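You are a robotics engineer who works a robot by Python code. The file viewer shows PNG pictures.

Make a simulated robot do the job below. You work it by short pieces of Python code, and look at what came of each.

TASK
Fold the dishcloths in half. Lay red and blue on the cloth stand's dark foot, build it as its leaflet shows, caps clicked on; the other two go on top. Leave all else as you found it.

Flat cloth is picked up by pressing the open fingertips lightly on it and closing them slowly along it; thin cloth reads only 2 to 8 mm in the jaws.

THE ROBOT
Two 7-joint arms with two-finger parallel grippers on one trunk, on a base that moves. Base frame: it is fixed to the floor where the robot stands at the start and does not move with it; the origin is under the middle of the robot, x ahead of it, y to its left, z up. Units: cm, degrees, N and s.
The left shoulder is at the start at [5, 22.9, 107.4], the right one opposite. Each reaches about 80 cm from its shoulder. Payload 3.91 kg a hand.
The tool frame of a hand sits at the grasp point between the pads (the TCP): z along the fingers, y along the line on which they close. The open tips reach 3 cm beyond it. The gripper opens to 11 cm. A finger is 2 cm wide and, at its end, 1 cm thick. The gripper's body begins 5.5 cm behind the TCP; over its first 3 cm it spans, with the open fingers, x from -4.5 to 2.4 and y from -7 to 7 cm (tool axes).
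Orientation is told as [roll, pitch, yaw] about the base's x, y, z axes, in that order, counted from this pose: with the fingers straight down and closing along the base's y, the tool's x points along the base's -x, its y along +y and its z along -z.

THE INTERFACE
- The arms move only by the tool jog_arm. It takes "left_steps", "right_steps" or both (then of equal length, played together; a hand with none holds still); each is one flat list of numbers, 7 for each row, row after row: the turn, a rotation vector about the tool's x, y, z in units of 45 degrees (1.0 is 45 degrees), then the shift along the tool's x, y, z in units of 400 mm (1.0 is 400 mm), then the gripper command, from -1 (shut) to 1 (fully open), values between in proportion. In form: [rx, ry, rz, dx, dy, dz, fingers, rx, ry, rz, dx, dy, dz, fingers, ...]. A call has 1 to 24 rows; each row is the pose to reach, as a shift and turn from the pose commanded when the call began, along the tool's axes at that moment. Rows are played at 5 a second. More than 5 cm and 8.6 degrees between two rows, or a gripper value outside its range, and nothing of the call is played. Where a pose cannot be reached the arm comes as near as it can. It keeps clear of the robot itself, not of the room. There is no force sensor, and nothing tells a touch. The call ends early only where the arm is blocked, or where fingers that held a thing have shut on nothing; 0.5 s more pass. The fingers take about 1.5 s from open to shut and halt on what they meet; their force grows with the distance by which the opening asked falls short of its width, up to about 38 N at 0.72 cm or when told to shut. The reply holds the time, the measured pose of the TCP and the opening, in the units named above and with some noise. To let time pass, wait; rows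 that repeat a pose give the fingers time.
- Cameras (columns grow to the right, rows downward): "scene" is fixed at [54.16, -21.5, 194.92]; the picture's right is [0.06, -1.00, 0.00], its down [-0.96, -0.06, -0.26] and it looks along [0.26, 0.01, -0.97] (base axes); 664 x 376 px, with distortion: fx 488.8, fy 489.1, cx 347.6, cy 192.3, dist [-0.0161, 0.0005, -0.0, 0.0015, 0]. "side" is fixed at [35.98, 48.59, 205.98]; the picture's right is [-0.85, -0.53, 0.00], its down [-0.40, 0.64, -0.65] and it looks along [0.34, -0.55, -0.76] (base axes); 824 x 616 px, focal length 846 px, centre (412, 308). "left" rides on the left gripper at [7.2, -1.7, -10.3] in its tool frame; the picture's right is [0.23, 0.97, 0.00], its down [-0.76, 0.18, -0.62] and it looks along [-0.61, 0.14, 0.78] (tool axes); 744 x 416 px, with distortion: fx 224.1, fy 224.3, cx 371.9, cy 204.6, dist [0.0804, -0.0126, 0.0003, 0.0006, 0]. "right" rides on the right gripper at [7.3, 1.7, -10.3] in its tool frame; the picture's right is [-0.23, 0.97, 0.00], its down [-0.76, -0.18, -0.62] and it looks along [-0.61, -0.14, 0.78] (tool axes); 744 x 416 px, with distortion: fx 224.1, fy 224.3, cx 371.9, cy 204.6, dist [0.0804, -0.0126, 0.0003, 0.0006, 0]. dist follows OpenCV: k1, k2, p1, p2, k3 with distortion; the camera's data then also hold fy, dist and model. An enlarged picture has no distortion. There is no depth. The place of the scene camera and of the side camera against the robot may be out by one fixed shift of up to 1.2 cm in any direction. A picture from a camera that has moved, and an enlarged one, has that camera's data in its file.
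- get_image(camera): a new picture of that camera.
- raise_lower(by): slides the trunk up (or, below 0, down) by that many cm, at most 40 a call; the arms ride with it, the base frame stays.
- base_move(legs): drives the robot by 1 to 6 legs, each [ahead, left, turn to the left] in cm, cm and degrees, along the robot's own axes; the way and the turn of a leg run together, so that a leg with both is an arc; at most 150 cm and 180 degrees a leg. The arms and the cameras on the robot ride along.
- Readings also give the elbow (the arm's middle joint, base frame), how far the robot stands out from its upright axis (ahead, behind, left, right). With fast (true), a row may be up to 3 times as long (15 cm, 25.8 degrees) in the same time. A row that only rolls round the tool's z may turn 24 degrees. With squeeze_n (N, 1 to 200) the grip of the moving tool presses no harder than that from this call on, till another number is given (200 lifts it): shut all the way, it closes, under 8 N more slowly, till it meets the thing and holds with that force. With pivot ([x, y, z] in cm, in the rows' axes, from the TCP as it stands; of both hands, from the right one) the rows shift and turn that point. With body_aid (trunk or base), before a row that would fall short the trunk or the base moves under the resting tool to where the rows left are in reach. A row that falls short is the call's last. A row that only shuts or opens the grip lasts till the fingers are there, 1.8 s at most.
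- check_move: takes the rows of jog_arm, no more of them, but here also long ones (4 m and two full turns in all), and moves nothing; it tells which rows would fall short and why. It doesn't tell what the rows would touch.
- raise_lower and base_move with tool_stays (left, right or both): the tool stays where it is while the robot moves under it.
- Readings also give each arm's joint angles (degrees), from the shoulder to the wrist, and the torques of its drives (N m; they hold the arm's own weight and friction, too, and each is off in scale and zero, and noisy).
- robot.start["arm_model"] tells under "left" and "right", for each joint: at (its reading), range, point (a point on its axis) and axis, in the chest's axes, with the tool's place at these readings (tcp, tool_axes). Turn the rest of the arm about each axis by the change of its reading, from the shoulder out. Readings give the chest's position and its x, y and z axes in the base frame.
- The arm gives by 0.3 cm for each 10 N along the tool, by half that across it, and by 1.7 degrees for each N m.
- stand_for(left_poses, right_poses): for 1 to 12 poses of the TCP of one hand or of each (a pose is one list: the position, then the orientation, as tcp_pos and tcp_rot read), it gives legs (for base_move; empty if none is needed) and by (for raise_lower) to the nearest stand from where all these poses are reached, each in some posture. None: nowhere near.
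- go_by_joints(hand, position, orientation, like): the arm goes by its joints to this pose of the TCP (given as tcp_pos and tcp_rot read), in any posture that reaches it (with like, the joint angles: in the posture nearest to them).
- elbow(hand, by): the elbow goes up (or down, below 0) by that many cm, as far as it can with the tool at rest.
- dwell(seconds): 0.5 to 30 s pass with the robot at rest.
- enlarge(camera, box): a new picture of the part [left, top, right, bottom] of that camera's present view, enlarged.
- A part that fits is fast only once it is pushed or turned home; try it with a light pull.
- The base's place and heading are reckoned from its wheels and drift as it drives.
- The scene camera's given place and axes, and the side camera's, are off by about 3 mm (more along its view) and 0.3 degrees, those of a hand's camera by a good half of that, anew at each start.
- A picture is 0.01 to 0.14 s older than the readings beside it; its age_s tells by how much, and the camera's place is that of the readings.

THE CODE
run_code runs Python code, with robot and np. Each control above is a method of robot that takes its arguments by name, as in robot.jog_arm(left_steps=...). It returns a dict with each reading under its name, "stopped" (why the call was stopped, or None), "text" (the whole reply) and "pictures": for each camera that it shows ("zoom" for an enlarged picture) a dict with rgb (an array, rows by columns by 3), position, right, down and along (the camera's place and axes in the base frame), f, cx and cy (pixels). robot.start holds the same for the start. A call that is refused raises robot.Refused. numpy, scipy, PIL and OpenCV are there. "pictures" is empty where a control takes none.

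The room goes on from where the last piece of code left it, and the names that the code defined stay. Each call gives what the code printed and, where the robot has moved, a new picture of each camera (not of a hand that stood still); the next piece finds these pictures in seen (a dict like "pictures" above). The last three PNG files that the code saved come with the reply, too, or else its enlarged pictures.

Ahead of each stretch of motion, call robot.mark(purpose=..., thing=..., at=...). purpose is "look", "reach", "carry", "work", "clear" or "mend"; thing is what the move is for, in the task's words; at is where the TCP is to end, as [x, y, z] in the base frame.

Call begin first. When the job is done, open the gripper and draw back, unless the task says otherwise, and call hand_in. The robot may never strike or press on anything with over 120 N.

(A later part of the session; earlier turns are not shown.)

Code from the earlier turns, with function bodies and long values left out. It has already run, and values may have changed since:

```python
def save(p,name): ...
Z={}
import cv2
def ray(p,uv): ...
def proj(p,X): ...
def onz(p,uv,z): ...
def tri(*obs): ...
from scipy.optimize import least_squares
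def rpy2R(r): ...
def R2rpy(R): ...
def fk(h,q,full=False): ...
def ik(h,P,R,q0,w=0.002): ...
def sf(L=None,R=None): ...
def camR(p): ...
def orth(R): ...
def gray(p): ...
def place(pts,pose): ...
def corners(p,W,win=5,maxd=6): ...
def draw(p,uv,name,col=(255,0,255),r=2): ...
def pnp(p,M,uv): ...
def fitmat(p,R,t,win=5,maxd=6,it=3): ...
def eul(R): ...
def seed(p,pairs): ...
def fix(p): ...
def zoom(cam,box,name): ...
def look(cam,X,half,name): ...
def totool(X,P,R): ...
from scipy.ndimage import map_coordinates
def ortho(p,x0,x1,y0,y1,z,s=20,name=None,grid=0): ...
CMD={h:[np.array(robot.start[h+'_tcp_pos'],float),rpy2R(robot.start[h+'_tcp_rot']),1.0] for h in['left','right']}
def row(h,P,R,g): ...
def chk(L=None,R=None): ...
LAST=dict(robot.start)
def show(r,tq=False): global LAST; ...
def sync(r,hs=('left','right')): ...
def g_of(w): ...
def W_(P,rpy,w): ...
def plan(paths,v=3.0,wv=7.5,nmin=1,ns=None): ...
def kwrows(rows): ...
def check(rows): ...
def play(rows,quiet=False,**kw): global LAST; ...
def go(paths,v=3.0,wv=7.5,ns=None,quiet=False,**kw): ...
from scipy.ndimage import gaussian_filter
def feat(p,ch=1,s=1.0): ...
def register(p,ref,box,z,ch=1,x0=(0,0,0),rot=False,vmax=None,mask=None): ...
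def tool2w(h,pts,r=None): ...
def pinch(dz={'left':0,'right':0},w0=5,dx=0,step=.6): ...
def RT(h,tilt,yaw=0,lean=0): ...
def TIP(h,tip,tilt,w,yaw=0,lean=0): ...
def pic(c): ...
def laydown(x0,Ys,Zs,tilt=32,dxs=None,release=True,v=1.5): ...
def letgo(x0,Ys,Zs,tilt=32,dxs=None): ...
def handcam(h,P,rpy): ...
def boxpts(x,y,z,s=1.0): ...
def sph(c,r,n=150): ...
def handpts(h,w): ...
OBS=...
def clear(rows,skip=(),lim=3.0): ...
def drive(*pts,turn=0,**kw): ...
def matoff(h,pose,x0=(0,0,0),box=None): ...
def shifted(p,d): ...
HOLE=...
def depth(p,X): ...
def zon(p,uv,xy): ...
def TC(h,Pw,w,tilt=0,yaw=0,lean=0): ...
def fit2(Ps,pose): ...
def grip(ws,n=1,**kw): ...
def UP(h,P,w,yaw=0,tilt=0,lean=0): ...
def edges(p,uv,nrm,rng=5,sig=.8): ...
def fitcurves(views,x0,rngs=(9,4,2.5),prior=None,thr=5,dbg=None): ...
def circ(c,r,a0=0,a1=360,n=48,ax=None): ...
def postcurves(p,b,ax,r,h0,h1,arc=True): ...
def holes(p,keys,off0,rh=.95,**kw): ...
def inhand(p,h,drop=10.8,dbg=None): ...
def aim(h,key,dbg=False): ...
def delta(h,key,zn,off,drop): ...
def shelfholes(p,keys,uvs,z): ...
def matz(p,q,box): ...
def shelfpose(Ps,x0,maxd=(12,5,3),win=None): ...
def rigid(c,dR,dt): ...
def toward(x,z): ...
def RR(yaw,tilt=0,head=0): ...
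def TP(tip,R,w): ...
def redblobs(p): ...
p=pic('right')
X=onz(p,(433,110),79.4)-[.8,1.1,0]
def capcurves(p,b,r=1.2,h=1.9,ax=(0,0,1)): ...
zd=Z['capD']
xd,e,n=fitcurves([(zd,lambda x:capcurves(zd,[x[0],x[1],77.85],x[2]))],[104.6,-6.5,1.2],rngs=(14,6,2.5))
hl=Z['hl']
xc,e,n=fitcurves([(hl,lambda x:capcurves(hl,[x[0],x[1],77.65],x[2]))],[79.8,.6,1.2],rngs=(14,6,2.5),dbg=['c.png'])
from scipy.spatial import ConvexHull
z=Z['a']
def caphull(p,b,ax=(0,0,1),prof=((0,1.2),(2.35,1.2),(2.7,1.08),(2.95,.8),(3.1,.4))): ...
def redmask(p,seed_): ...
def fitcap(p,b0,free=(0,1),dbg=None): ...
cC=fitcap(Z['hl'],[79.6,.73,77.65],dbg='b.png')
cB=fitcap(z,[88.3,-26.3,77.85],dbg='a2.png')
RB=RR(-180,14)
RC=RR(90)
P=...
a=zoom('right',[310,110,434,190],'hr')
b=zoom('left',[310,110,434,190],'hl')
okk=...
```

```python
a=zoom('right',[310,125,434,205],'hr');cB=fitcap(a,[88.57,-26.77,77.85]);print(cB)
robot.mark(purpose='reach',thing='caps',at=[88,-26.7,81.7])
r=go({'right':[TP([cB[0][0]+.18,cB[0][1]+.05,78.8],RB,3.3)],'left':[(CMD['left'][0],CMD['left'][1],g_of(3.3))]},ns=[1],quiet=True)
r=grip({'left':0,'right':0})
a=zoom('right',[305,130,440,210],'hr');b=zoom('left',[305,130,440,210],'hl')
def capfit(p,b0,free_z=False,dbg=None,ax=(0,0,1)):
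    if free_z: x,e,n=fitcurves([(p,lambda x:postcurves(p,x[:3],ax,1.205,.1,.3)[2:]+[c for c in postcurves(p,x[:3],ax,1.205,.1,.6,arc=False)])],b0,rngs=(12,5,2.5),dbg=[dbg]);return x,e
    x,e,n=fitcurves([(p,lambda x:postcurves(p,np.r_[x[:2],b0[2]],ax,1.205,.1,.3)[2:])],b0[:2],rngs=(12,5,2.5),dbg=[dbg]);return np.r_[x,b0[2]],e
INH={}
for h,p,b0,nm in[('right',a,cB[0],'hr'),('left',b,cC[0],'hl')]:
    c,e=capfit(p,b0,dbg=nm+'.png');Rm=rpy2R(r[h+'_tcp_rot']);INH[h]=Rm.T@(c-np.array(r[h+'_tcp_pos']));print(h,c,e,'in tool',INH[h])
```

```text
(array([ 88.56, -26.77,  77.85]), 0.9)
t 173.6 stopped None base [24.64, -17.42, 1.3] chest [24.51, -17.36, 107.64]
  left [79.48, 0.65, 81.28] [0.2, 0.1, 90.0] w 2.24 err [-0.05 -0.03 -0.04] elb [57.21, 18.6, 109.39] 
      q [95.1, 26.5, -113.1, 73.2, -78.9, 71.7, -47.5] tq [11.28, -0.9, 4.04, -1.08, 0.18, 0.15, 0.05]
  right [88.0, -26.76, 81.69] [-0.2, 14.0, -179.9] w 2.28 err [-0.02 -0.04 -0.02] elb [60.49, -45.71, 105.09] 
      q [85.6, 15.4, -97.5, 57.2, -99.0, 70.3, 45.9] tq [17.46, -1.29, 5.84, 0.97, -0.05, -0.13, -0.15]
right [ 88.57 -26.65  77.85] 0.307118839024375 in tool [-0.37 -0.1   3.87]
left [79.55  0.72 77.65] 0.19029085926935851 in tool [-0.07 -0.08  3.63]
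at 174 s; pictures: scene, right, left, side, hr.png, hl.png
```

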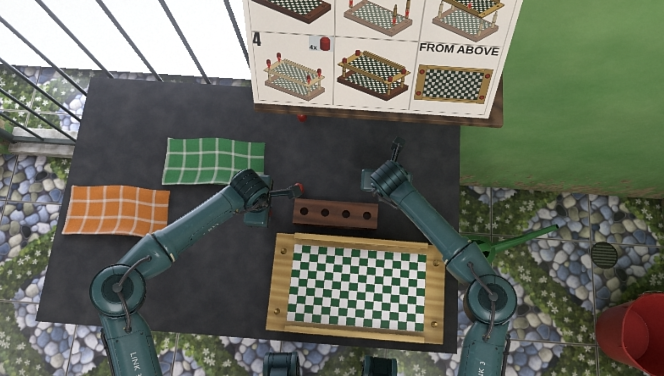

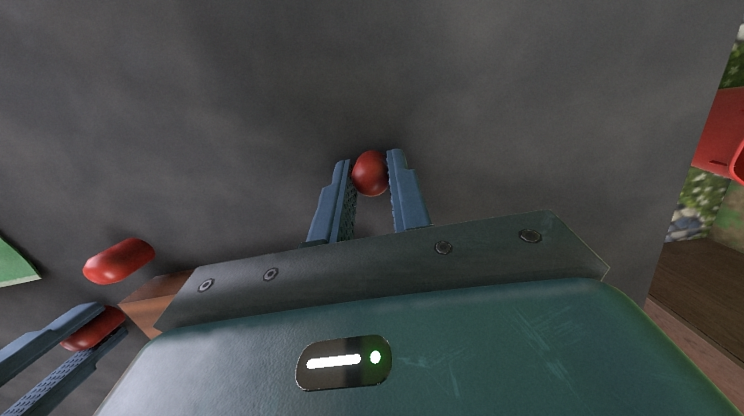

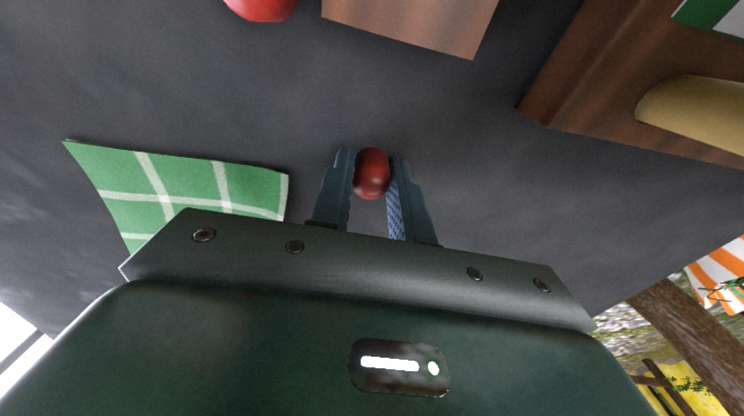

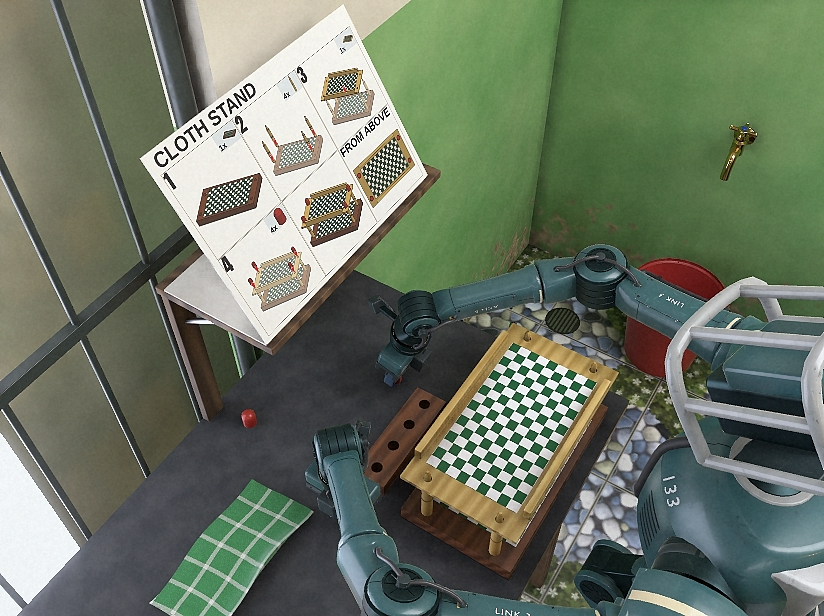

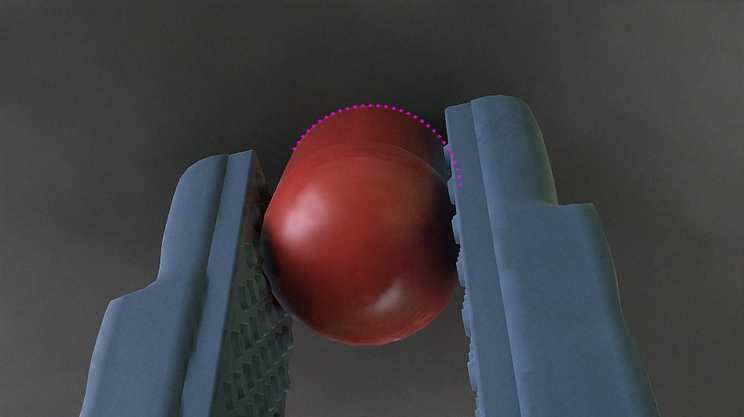

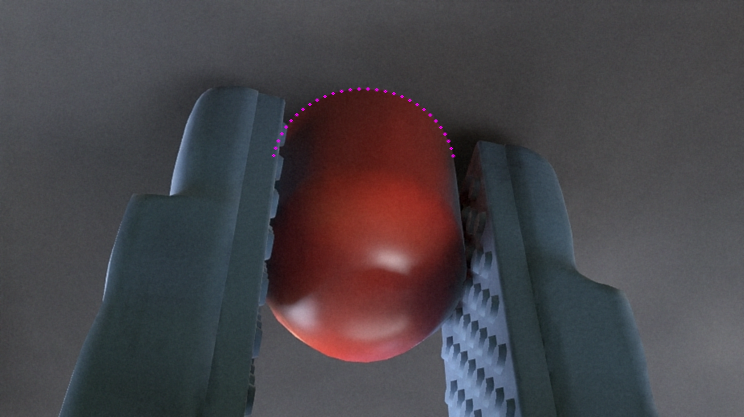

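```python
def CP(h,b,R,w=0): return W_(np.array(b,float)-R@INH[h],R,w)
RB2=RR(-180,14,85)
P={'right':[CP('right',[88.3,-26.8,81.5],RB),CP('right',[86,-28.5,91.5],RR(-180,14,15)),CP('right',[75,-34,96.6],RR(-180,14,45)),CP('right',[56.1,-40.3,95.0],RB2)],
   'left':[CP('left',[79.5,.7,81.3],RC),CP('left',[78.3,.7,91],RC),CP('left',[70,-1.3,96],RC),CP('left',[56.35,-4.5,94.9],RC)]}
rows=plan(P,v=[1.4,3,3.4,3]);print(clear(rows,skip=['capB','capC']),check(rows))
robot.mark(purpose='carry',thing='caps',at=[56.2,-39,95.3])
r=go(P,v=[1.4,3,3.4,3])
zoom('right',[300,95,450,200],'hr');zoom('left',[300,95,450,200],'hl');
```

```text
{'right:ledge': np.float64(0.7), 'right:postNR': np.float64(2.3), 'left:top': np.float64(2.3), 'left:postNL': np.float64(1.8)} every row is in reach
t 177.7 stopped None base [24.64, -17.42, 1.3] chest [24.54, -17.35, 107.6]
  left [56.27, -4.55, 98.5] [0.0, 0.2, 90.0] w 2.24 err [ 0.    0.02 -0.03] elb [49.69, 24.69, 120.81] 
      q [122.9, 40.1, -103.6, 127.1, -65.1, 82.0, -9.2] tq [7.4, -1.21, 3.69, -2.11, 0.28, 0.25, 0.01]
  right [56.17, -40.87, 98.85] [0.0, 14.1, -94.9] w 2.28 err [0.02 0.01 0.01] elb [39.6, -69.6, 109.5] 
      q [99.3, 76.8, -77.6, 133.0, -67.5, 91.2, -24.4] tq [7.2, -2.76, 5.68, -0.57, 0.27, -0.14, -0.13]
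at 178 s; pictures: scene, right, left, side, hr.png, hl.png
```

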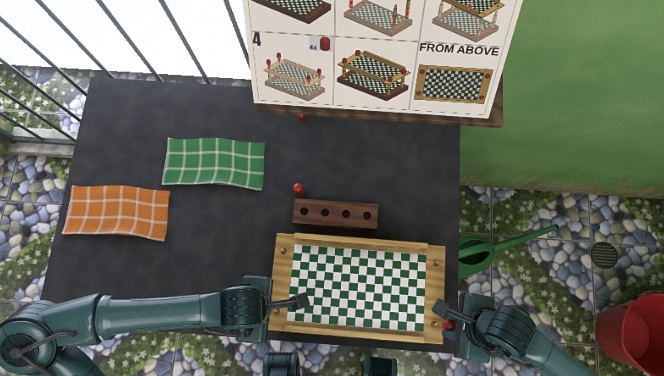

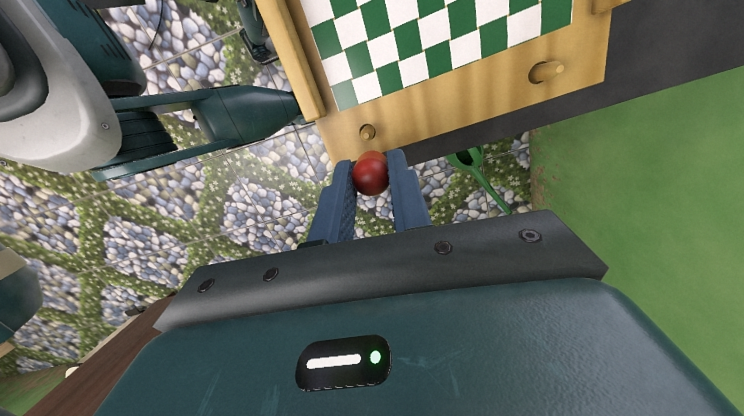

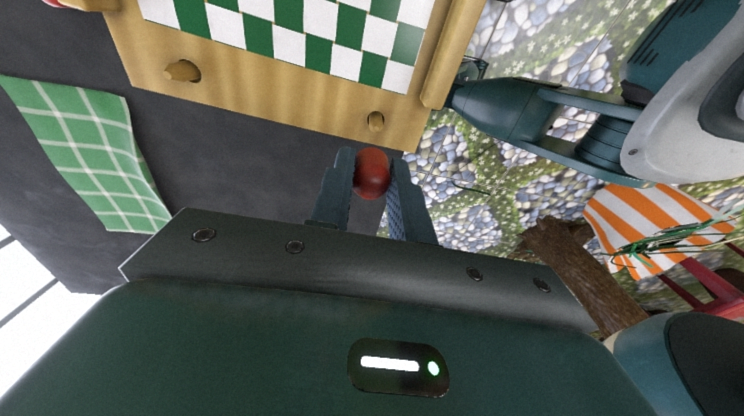

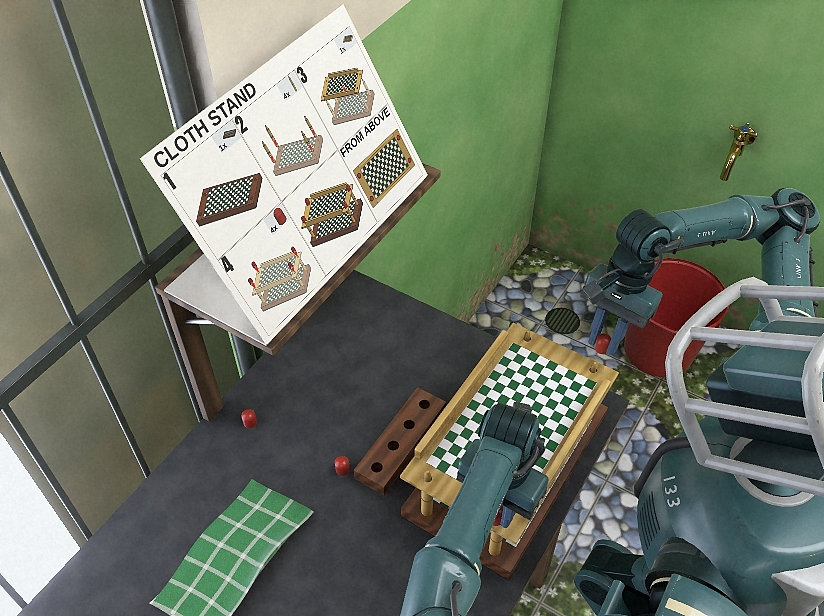

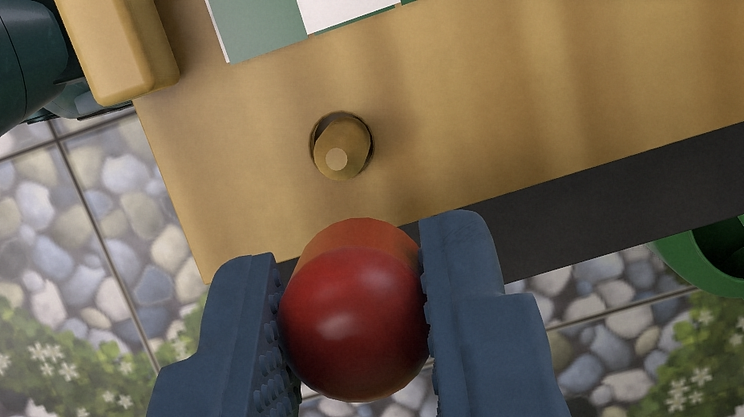

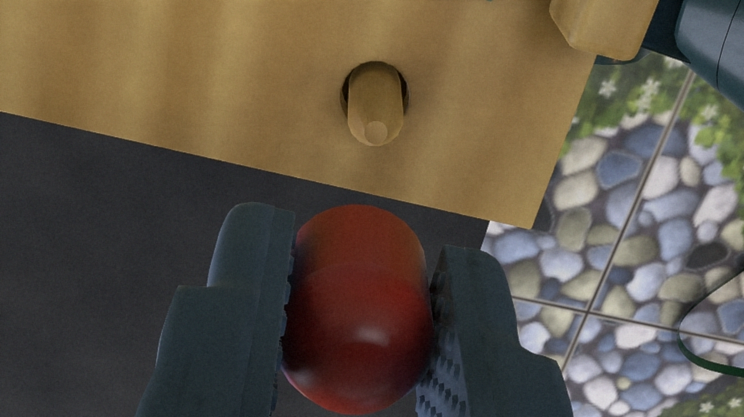

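```python
def capnow(h,p):
    b=np.array(LAST[h+'_tcp_pos'])+rpy2R(LAST[h+'_tcp_rot'])@INH[h];c,e=capfit(p,b);return c,b,e
DEL={};ZO={'right':.05,'left':-.07}
for h,p,uv,uh in[('right',Z['hr'],(336,159.5),(341,142)),('left',Z['hl'],(375.5,133),(374.5,96))]:
    c,b,e=capnow(h,p);t=onz(p,uv,93.38+ZO[h]);hh=onz(p,uh,91.42+ZO[h]);print(h,'cap',c,b,e,'tip',t,'hole',hh);DEL[h]=t-c
print(DEL)
AIM={h:CMD[h][0]+DEL[h] for h in DEL}   # TCP with the cap's rim at the pin tip's height
RH={h:CMD[h][1].copy() for h in DEL}
robot.mark(purpose='carry',thing='caps',at=[float(v) for v in AIM['right']-[0,0,2]])
r=go({h:[W_(AIM[h]+[0,0,.7],RH[h],0),W_(AIM[h]+[0,0,-1.2],RH[h],0)] for h in DEL},ns=[3,5])
zoom('right',[305,120,440,210],'hr');zoom('left',[305,120,440,210],'hl');look('side',[55.3,-39,93],69,'hs');
```

```text
right cap [ 56.25 -40.36  95.01] [ 56.12 -40.28  95.01] 0.1742537827628327 tip [ 56.3  -38.35  93.43] hole [ 56.27 -38.27  91.47]
left cap [56.37 -4.49 94.87] [56.35 -4.49 94.87] 0.1952262265800106 tip [56.44 -6.33 93.31] hole [56.43 -6.33 91.35]
{'right': array([ 0.05,  2.01, -1.58]), 'left': array([ 0.08, -1.84, -1.56])}
t 180.4 stopped None base [24.64, -17.42, 1.3] chest [24.51, -17.36, 107.64]
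  left [56.42, -6.37, 95.8] [0.0, 0.2, 90.0] w 2.24 err [0.08 0.04 0.03] elb [51.5, 22.8, 120.41] 
      q [120.3, 35.9, -106.1, 127.0, -68.8, 77.7, -6.0] tq [7.39, -1.23, 3.5, -2.19, 0.12, 0.24, 0.04]
  right [56.17, -38.84, 96.14] [0.0, 14.1, -95.0] w 2.28 err [-0.02  0.03  0.08] elb [41.1, -69.09, 109.0] 
      q [95.5, 74.0, -79.6, 135.4, -72.6, 86.7, -20.7] tq [7.38, -1.97, 5.48, -0.32, 0.18, -0.29, -0.17]
at 180 s; pictures: scene, right, left, side, hr.png, hl.png, hs.png
```

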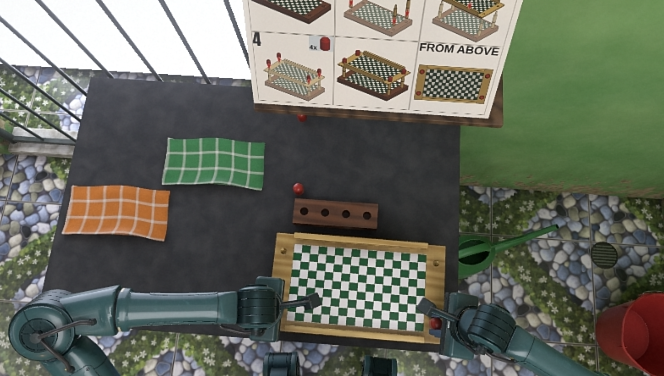

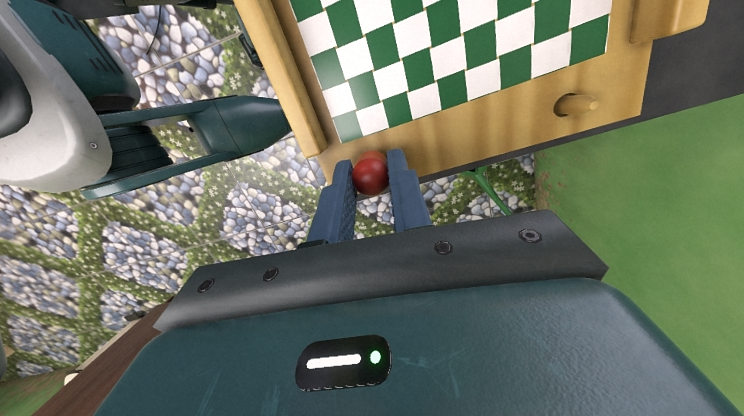

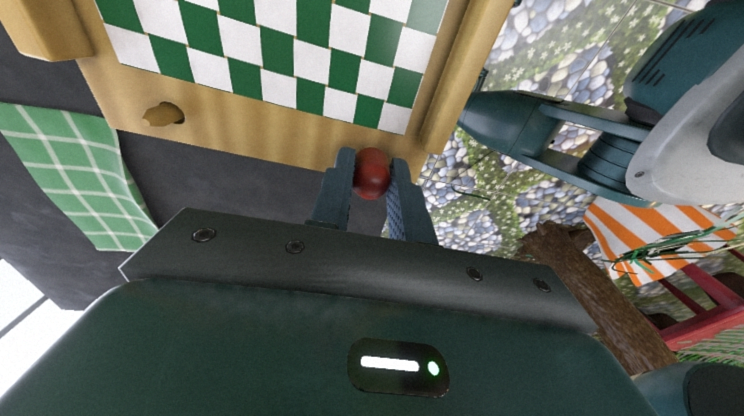

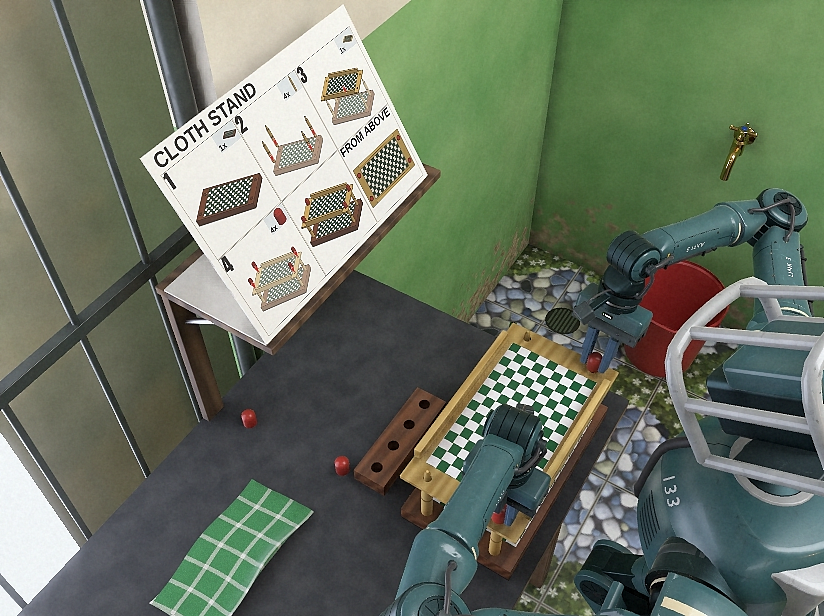

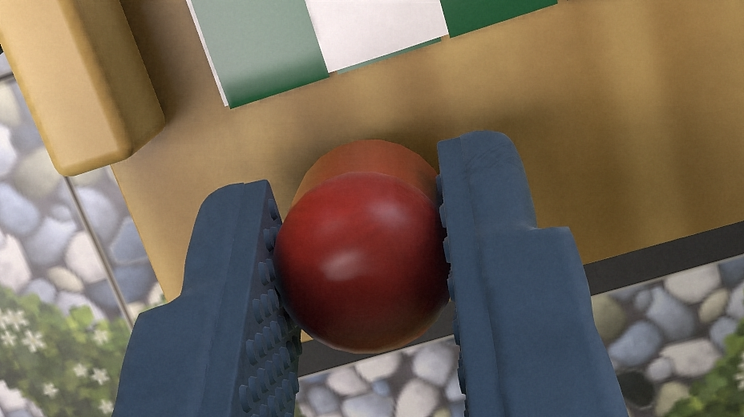

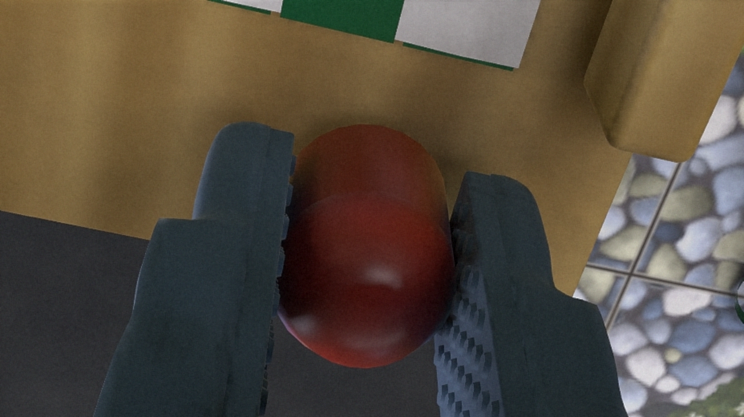

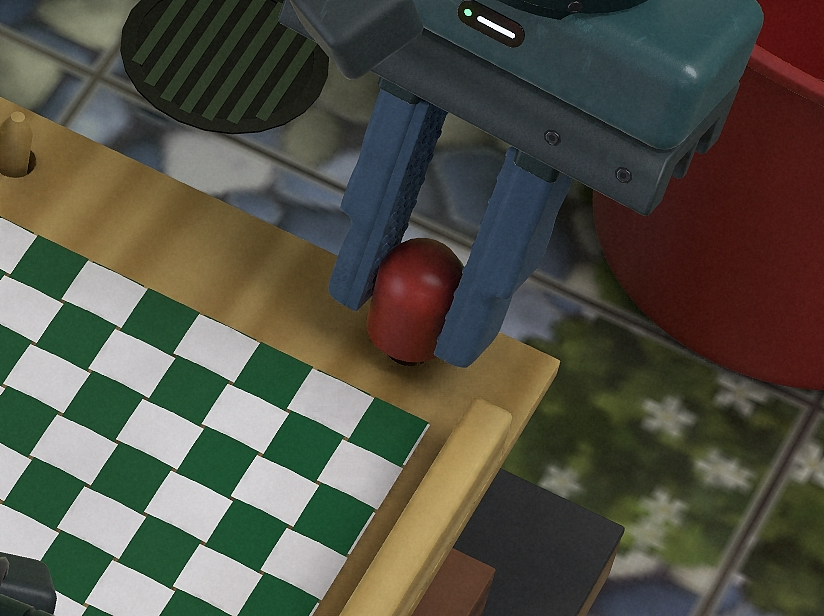

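```python
def rep(r,hs): print({h:(round(r[h+'_tcp_pos'][2]-AIM[h][2],2),round(r[h+'_tcp_pos'][2]-CMD[h][0][2],2),r[h+'_joint torques'][0],r[h+'_joint torques'][2]) for h in hs})
robot.mark(purpose='work',thing='caps',at=[float(v) for v in AIM['right']-[0,0,2]])
r=go({h:[W_(AIM[h]+[0,0,-2.25],RH[h],0)] for h in DEL},ns=[3],quiet=True);rep(r,DEL)
look('side',[55.3,-39,93],69,'a')
r=go({h:[W_(AIM[h]+[0,0,-3.05],RH[h],0)] for h in DEL},ns=[3],quiet=True);rep(r,DEL)
look('side',[55.3,-39,93],69,'b');zoom('left',[305,120,440,210],'hl');
```

```text
{'right': (np.float64(-1.95), np.float64(0.3), 4.52, 3.72), 'left': (np.float64(-1.89), np.float64(0.36), 5.85, 1.93)}
{'right': (np.float64(-2.09), np.float64(0.96), 1.12, -0.7), 'left': (np.float64(-2.27), np.float64(0.78), 4.31, -0.13)}
at 182 s; pictures: scene, right, left, side, a.png, b.png, hl.png
```

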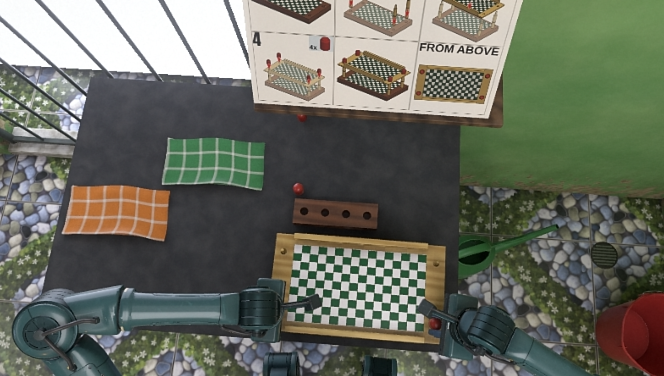

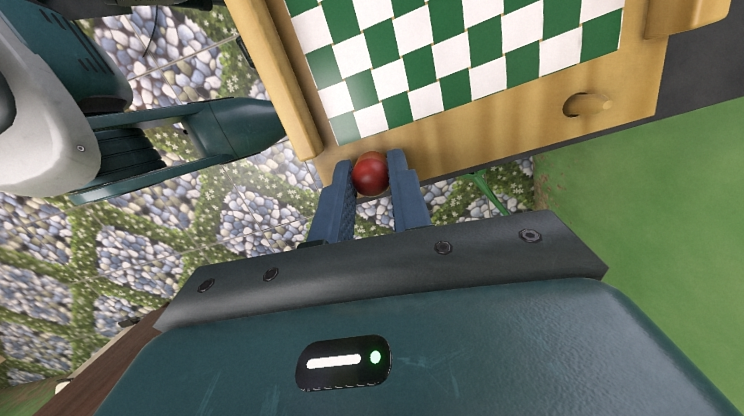

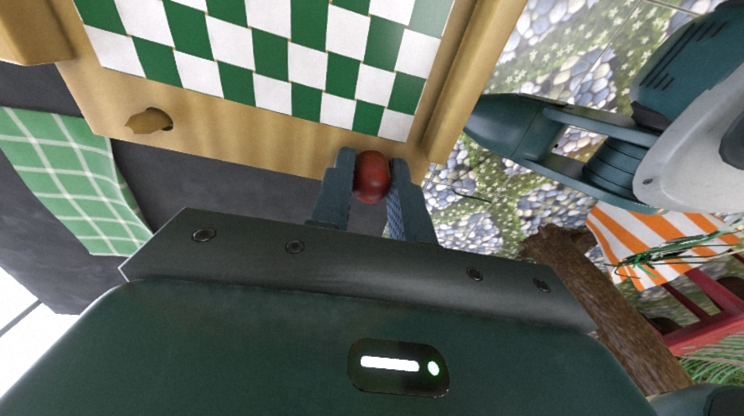

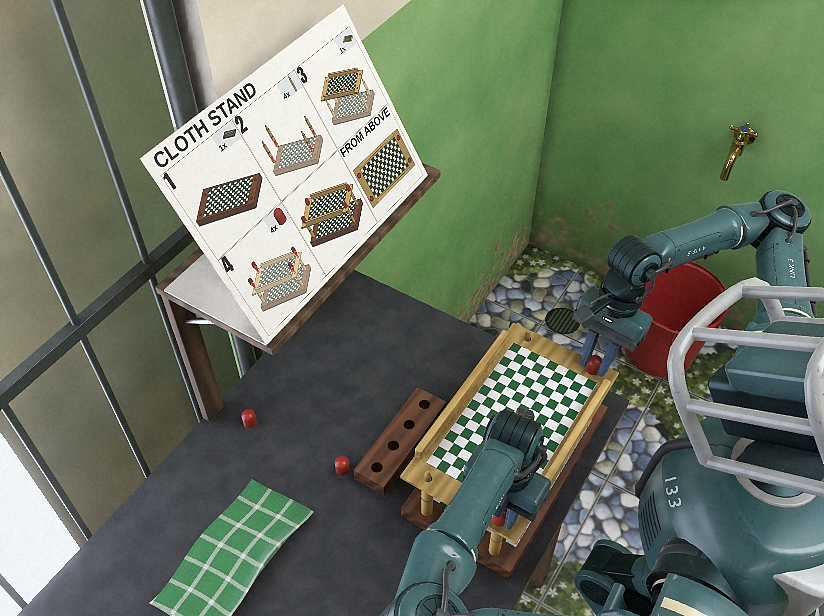

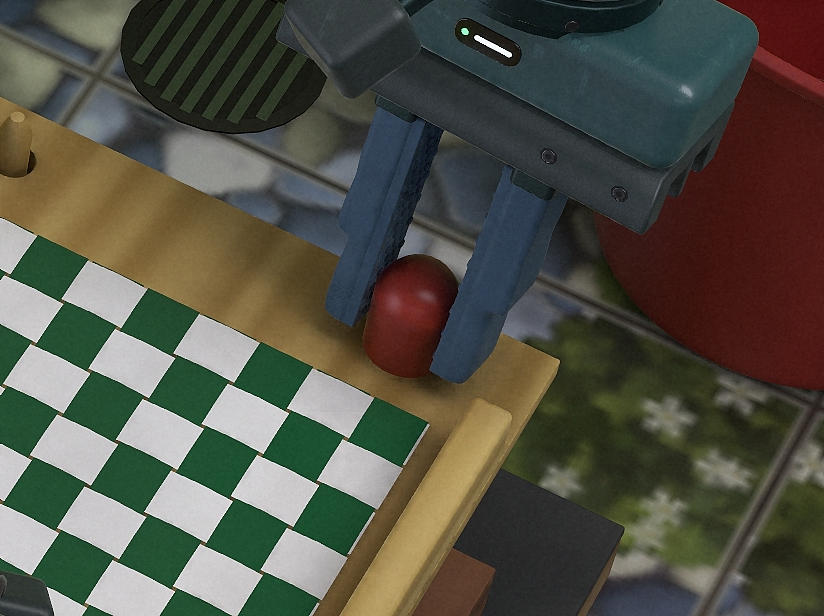

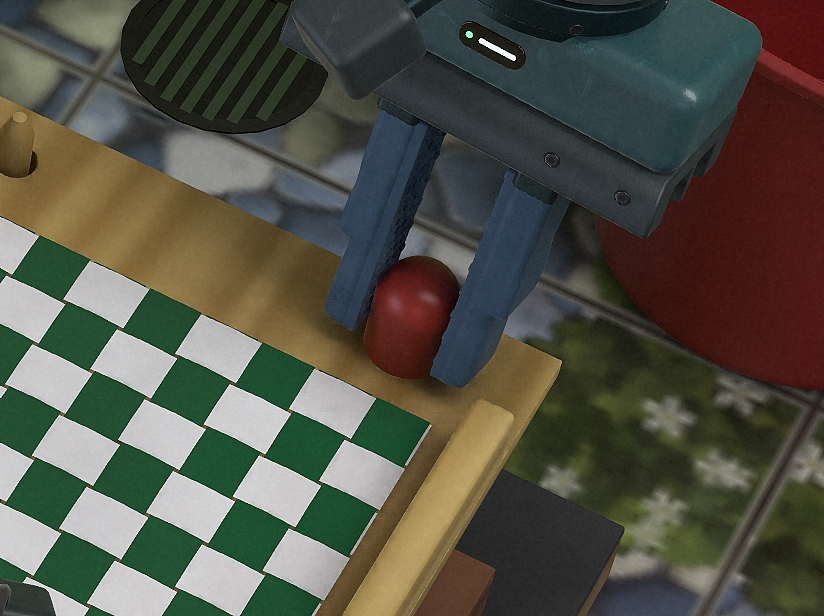

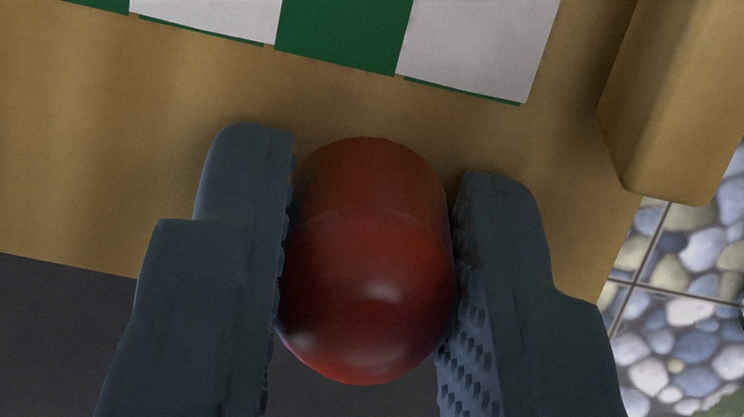

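```python
def shelfnow(n1='a',n2='b'):
    a=look('scene',[61.7,-22.9,91.6],105,n1);b=look('side',[61.7,-22.9,91.6],125,n2)
    x,Hs=shelfpose([a,b],[61.7,-22.92,91.55,0,0,-.87]);print('shelf',x,{k:round(Hs[k][2],2) for k in Hs});return x,Hs
shelfnow()
zp={h:LAST[h+'_tcp_pos'][2] for h in DEL}
robot.mark(purpose='work',thing='caps',at=[float(AIM['right'][0]),float(AIM['right'][1]),float(zp['right']+.4)])
r=go({h:[W_([*AIM[h][:2],zp[h]+.38],RH[h],0)] for h in DEL},ns=[4],quiet=True);rep(r,DEL)
shelfnow()
look('side',[55.3,-39,93],69,'a');look('side',[57,-7,88],69,'b');zoom('left',[305,120,440,210],'hl');
```

```text
n [115, 68] res 0.22
shelf [ 61.66 -22.95  91.53  -0.07   0.02  -0.92] {'NL': np.float64(91.37), 'NR': np.float64(91.46), 'FL': np.float64(91.39), 'FR': np.float64(91.43)}
{'right': (np.float64(-1.66), np.float64(0.05), 7.95, 5.92), 'left': (np.float64(-1.89), np.float64(0.0), 8.19, 3.74)}
n [115, 68] res 0.2
shelf [ 61.74 -22.89  91.75  -0.08   1.79  -0.93] {'NL': np.float64(91.78), 'NR': np.float64(91.87), 'FL': np.float64(91.41), 'FR': np.float64(91.45)}
at 184 s; pictures: scene, right, left, side, a.png, b.png, hl.png
```

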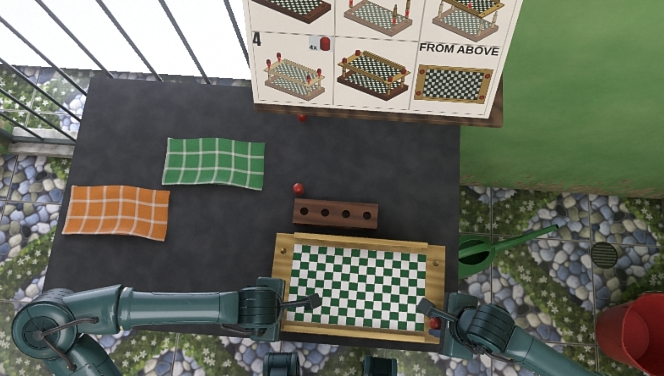

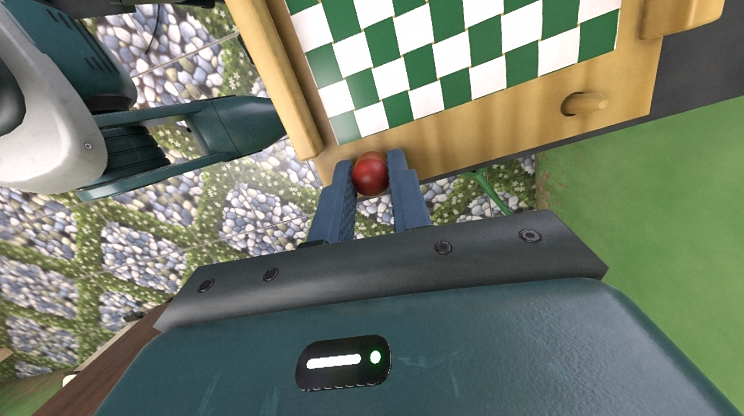

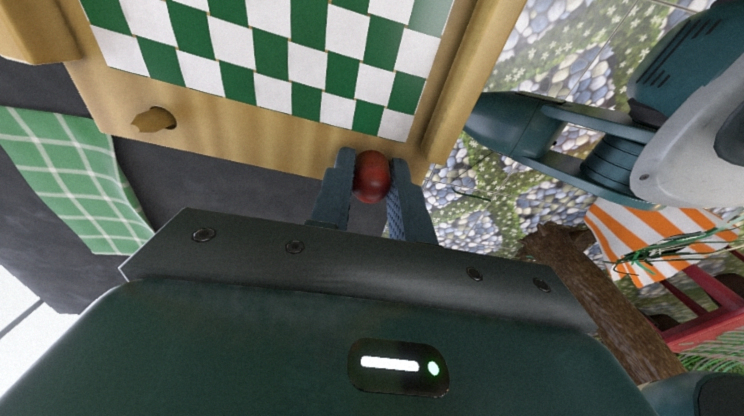

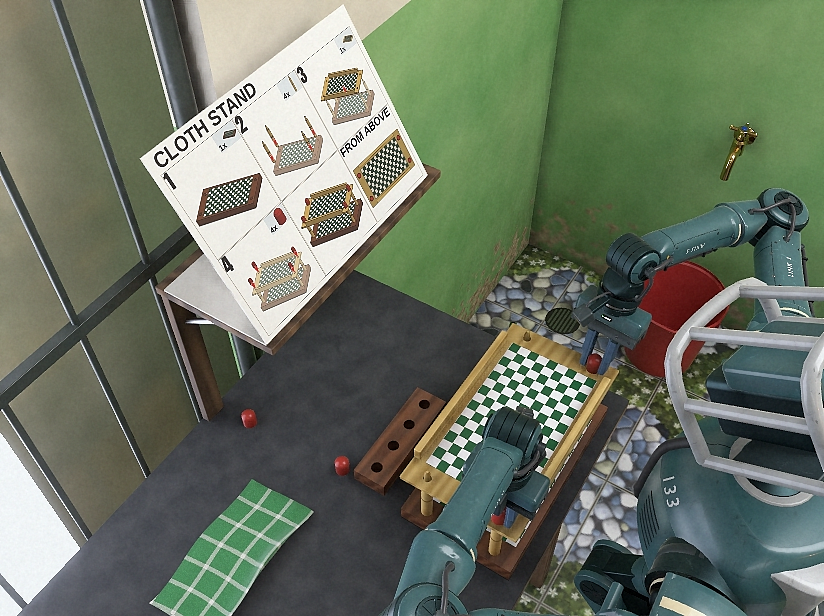

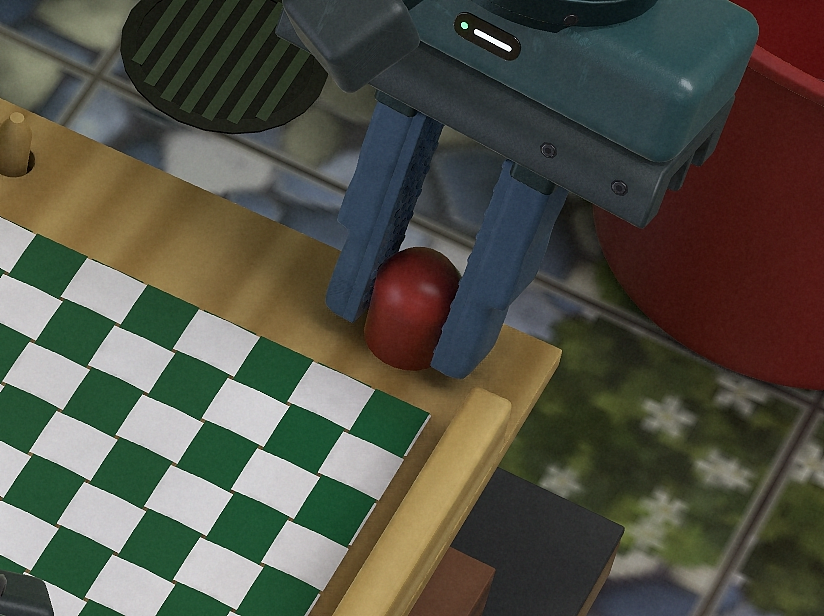

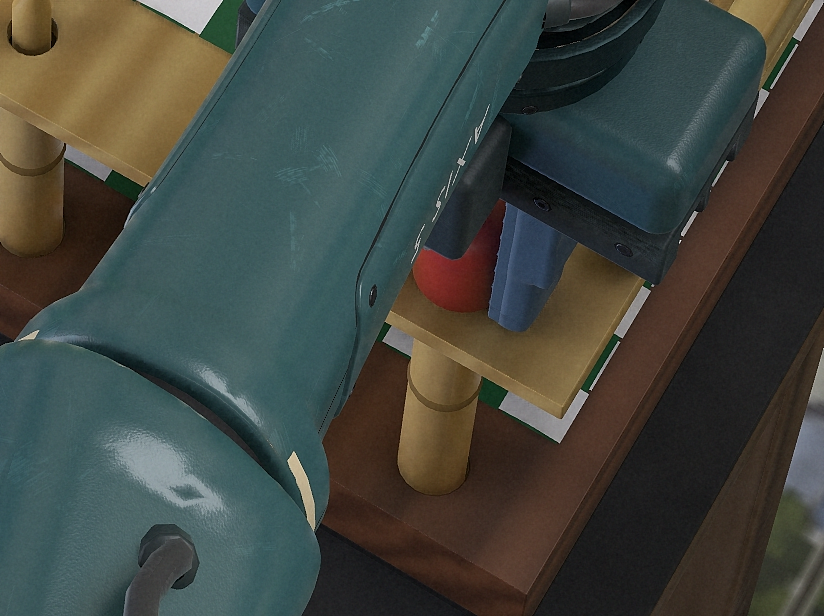

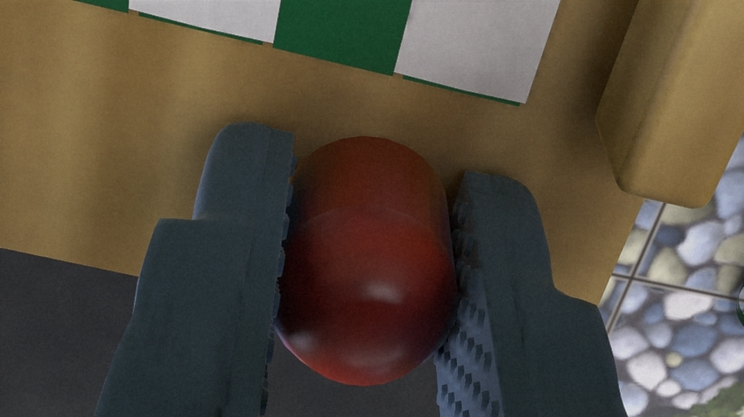

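```python
def groove(p,xy,z0=85.5):
    v=np.array(p['position'][:2])-xy;a=np.degrees(np.arctan2(v[1],v[0]))
    zs=np.arange(z0-.9,z0+.9,.02);I=feat(p,0,.8)
    val=[map_coordinates(I,proj(p,circ([xy[0],xy[1],z],.92,a-50,a+50,30)).T[::-1],order=1).mean() for z in zs]
    val=np.array(val)-gaussian_filter(np.array(val),12,mode='nearest');return round(zs[np.argmin(val)],2)
print('groove NL',groove(Z['b'],HOLE['NL'][:2]),'FL',groove(Z['b'],HOLE['FL'][:2]))
r=go({'left':[W_([*AIM['left'][:2],zp['left']-.3],RH['left'],0)]},ns=[2],quiet=True);rep(r,DEL)
shelfnow()
b=look('side',[57,-7,88],69,'b');print('groove NL',groove(b,HOLE['NL'][:2]),'FL',groove(b,HOLE['FL'][:2]))
```

```text
groove NL 85.98 FL 85.66
{'right': (np.float64(-1.68), np.float64(0.03), 7.4, 5.69), 'left': (np.float64(-2.25), np.float64(0.32), 6.07, 2.11)}
n [115, 68] res 0.23
shelf [ 61.72 -22.89  91.73  -0.65   0.32  -0.93] {'NL': np.float64(91.44), 'NR': np.float64(91.85), 'FL': np.float64(91.39), 'FR': np.float64(91.76)}
groove NL 85.66 FL 85.66
at 184 s; pictures: scene, left, side, a.png, b.png
```

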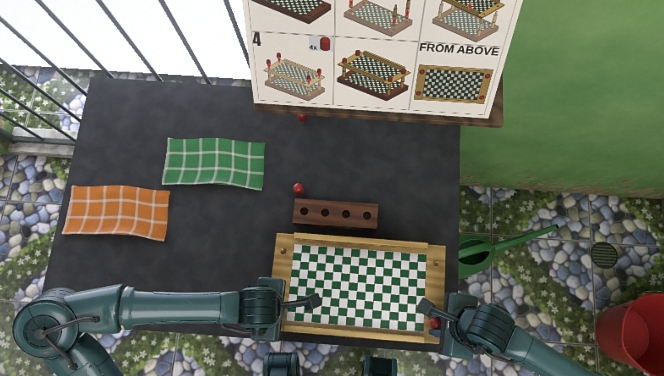

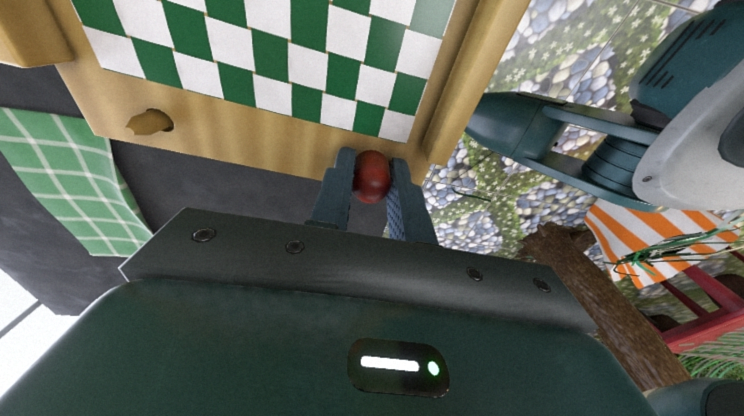

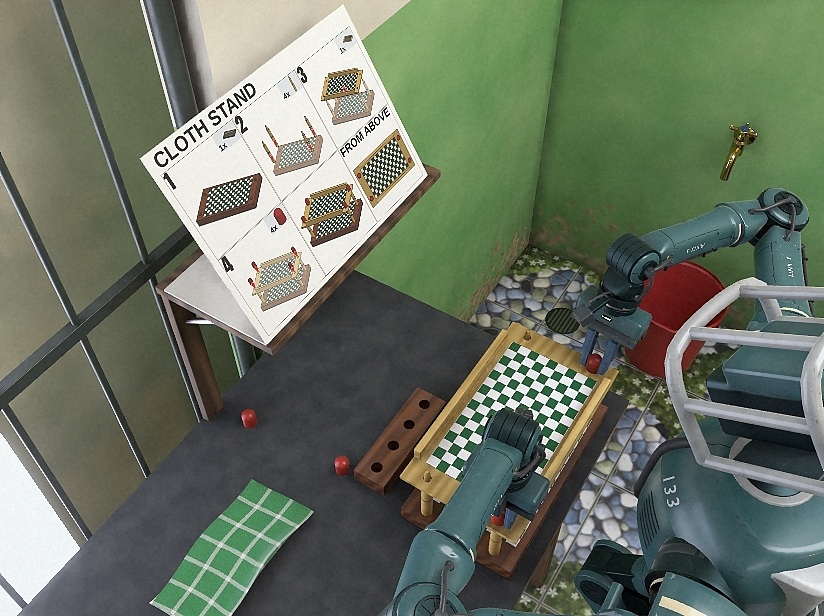

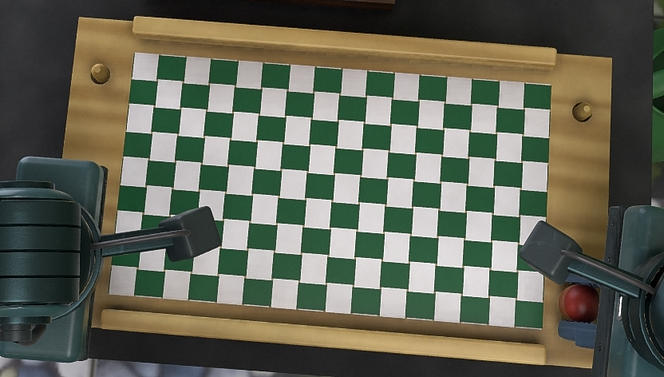

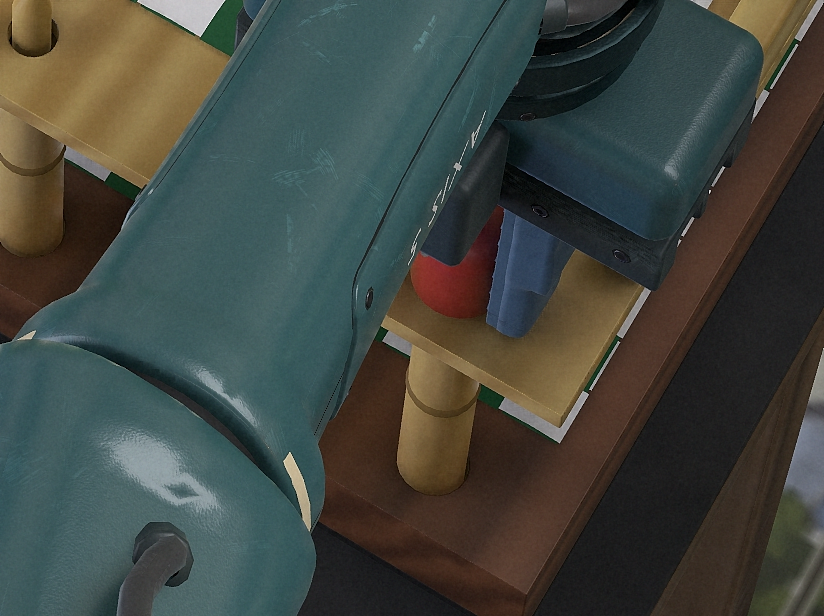

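```python
robot.mark(purpose='work',thing='caps',at=[float(AIM['right'][0]),float(AIM['right'][1]),float(zp['right'])])
r=go({'right':[W_([*AIM['right'][:2],zp['right']-.3],RH['right'],0)],'left':[W_([*AIM['left'][:2],zp['left']-.2],RH['left'],0)]},ns=[2],quiet=True);rep(r,DEL)
robot.mark(purpose='clear',thing='caps',at=[56.5,-39,99.5])
r=go({h:[W_([*AIM[h][:2],zp[h]+.05],RH[h],3.9),W_([*AIM[h][:2],zp[h]+4.2],RH[h],4.2)] for h in DEL},ns=[2,3],quiet=True)
shelfnow()
for k in['capB','capC']: OBS.pop(k)
for k in['NL','NR']: c=HOLE[k];OBS['post'+k]=((c[0]-.6,c[0]+2.1),(c[1]-.7,c[1]+2),(77,94.7))
P={'right':[TP([66,-28,97.6],RR(-180,14,55),4.4),TP([77,-14,96],RR(-180,14,28),4.6)],
   'left':[TP([66,2,97],RR(130,12),4.4),TP([79,9,93],RR(178,30),4.6)]}
rows=plan(P,v=3.2);c=clear(rows);print(c,check(rows))
sh={h:[(w[0]+[6.4,3.4,0],w[1],w[2]) for w in ws[-1:]] for h,ws in rows.items()};c2=clear(sh);print(c2)
robot.mark(purpose='reach',thing='caps',at=[85.3,-6.4,81.7])
if min(list(c.values())+list(c2.values())+[9])>1.3:
    r=go(P,v=3.2,quiet=True)
    r=drive((31,-14))
```

```text
{'right': (np.float64(-2.06), np.float64(0.33), 4.66, 3.94), 'left': (np.float64(-2.24), np.float64(0.23), 6.85, 2.66)}
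n [115, 55] res 0.18
shelf [ 61.67 -22.91  91.54  -0.05   0.07  -0.89] {'NL': np.float64(91.39), 'NR': np.float64(91.47), 'FL': np.float64(91.4), 'FR': np.float64(91.43)}
{'right:postNR': np.float64(1.9), 'right:railN': np.float64(2.9), 'right:railF': np.float64(2.3), 'left:postNL': np.float64(1.5)} every row is in reach
{'right:ledge': np.float64(1.2)}
at 187 s; pictures: scene, right, left, side, a.png, b.png
```

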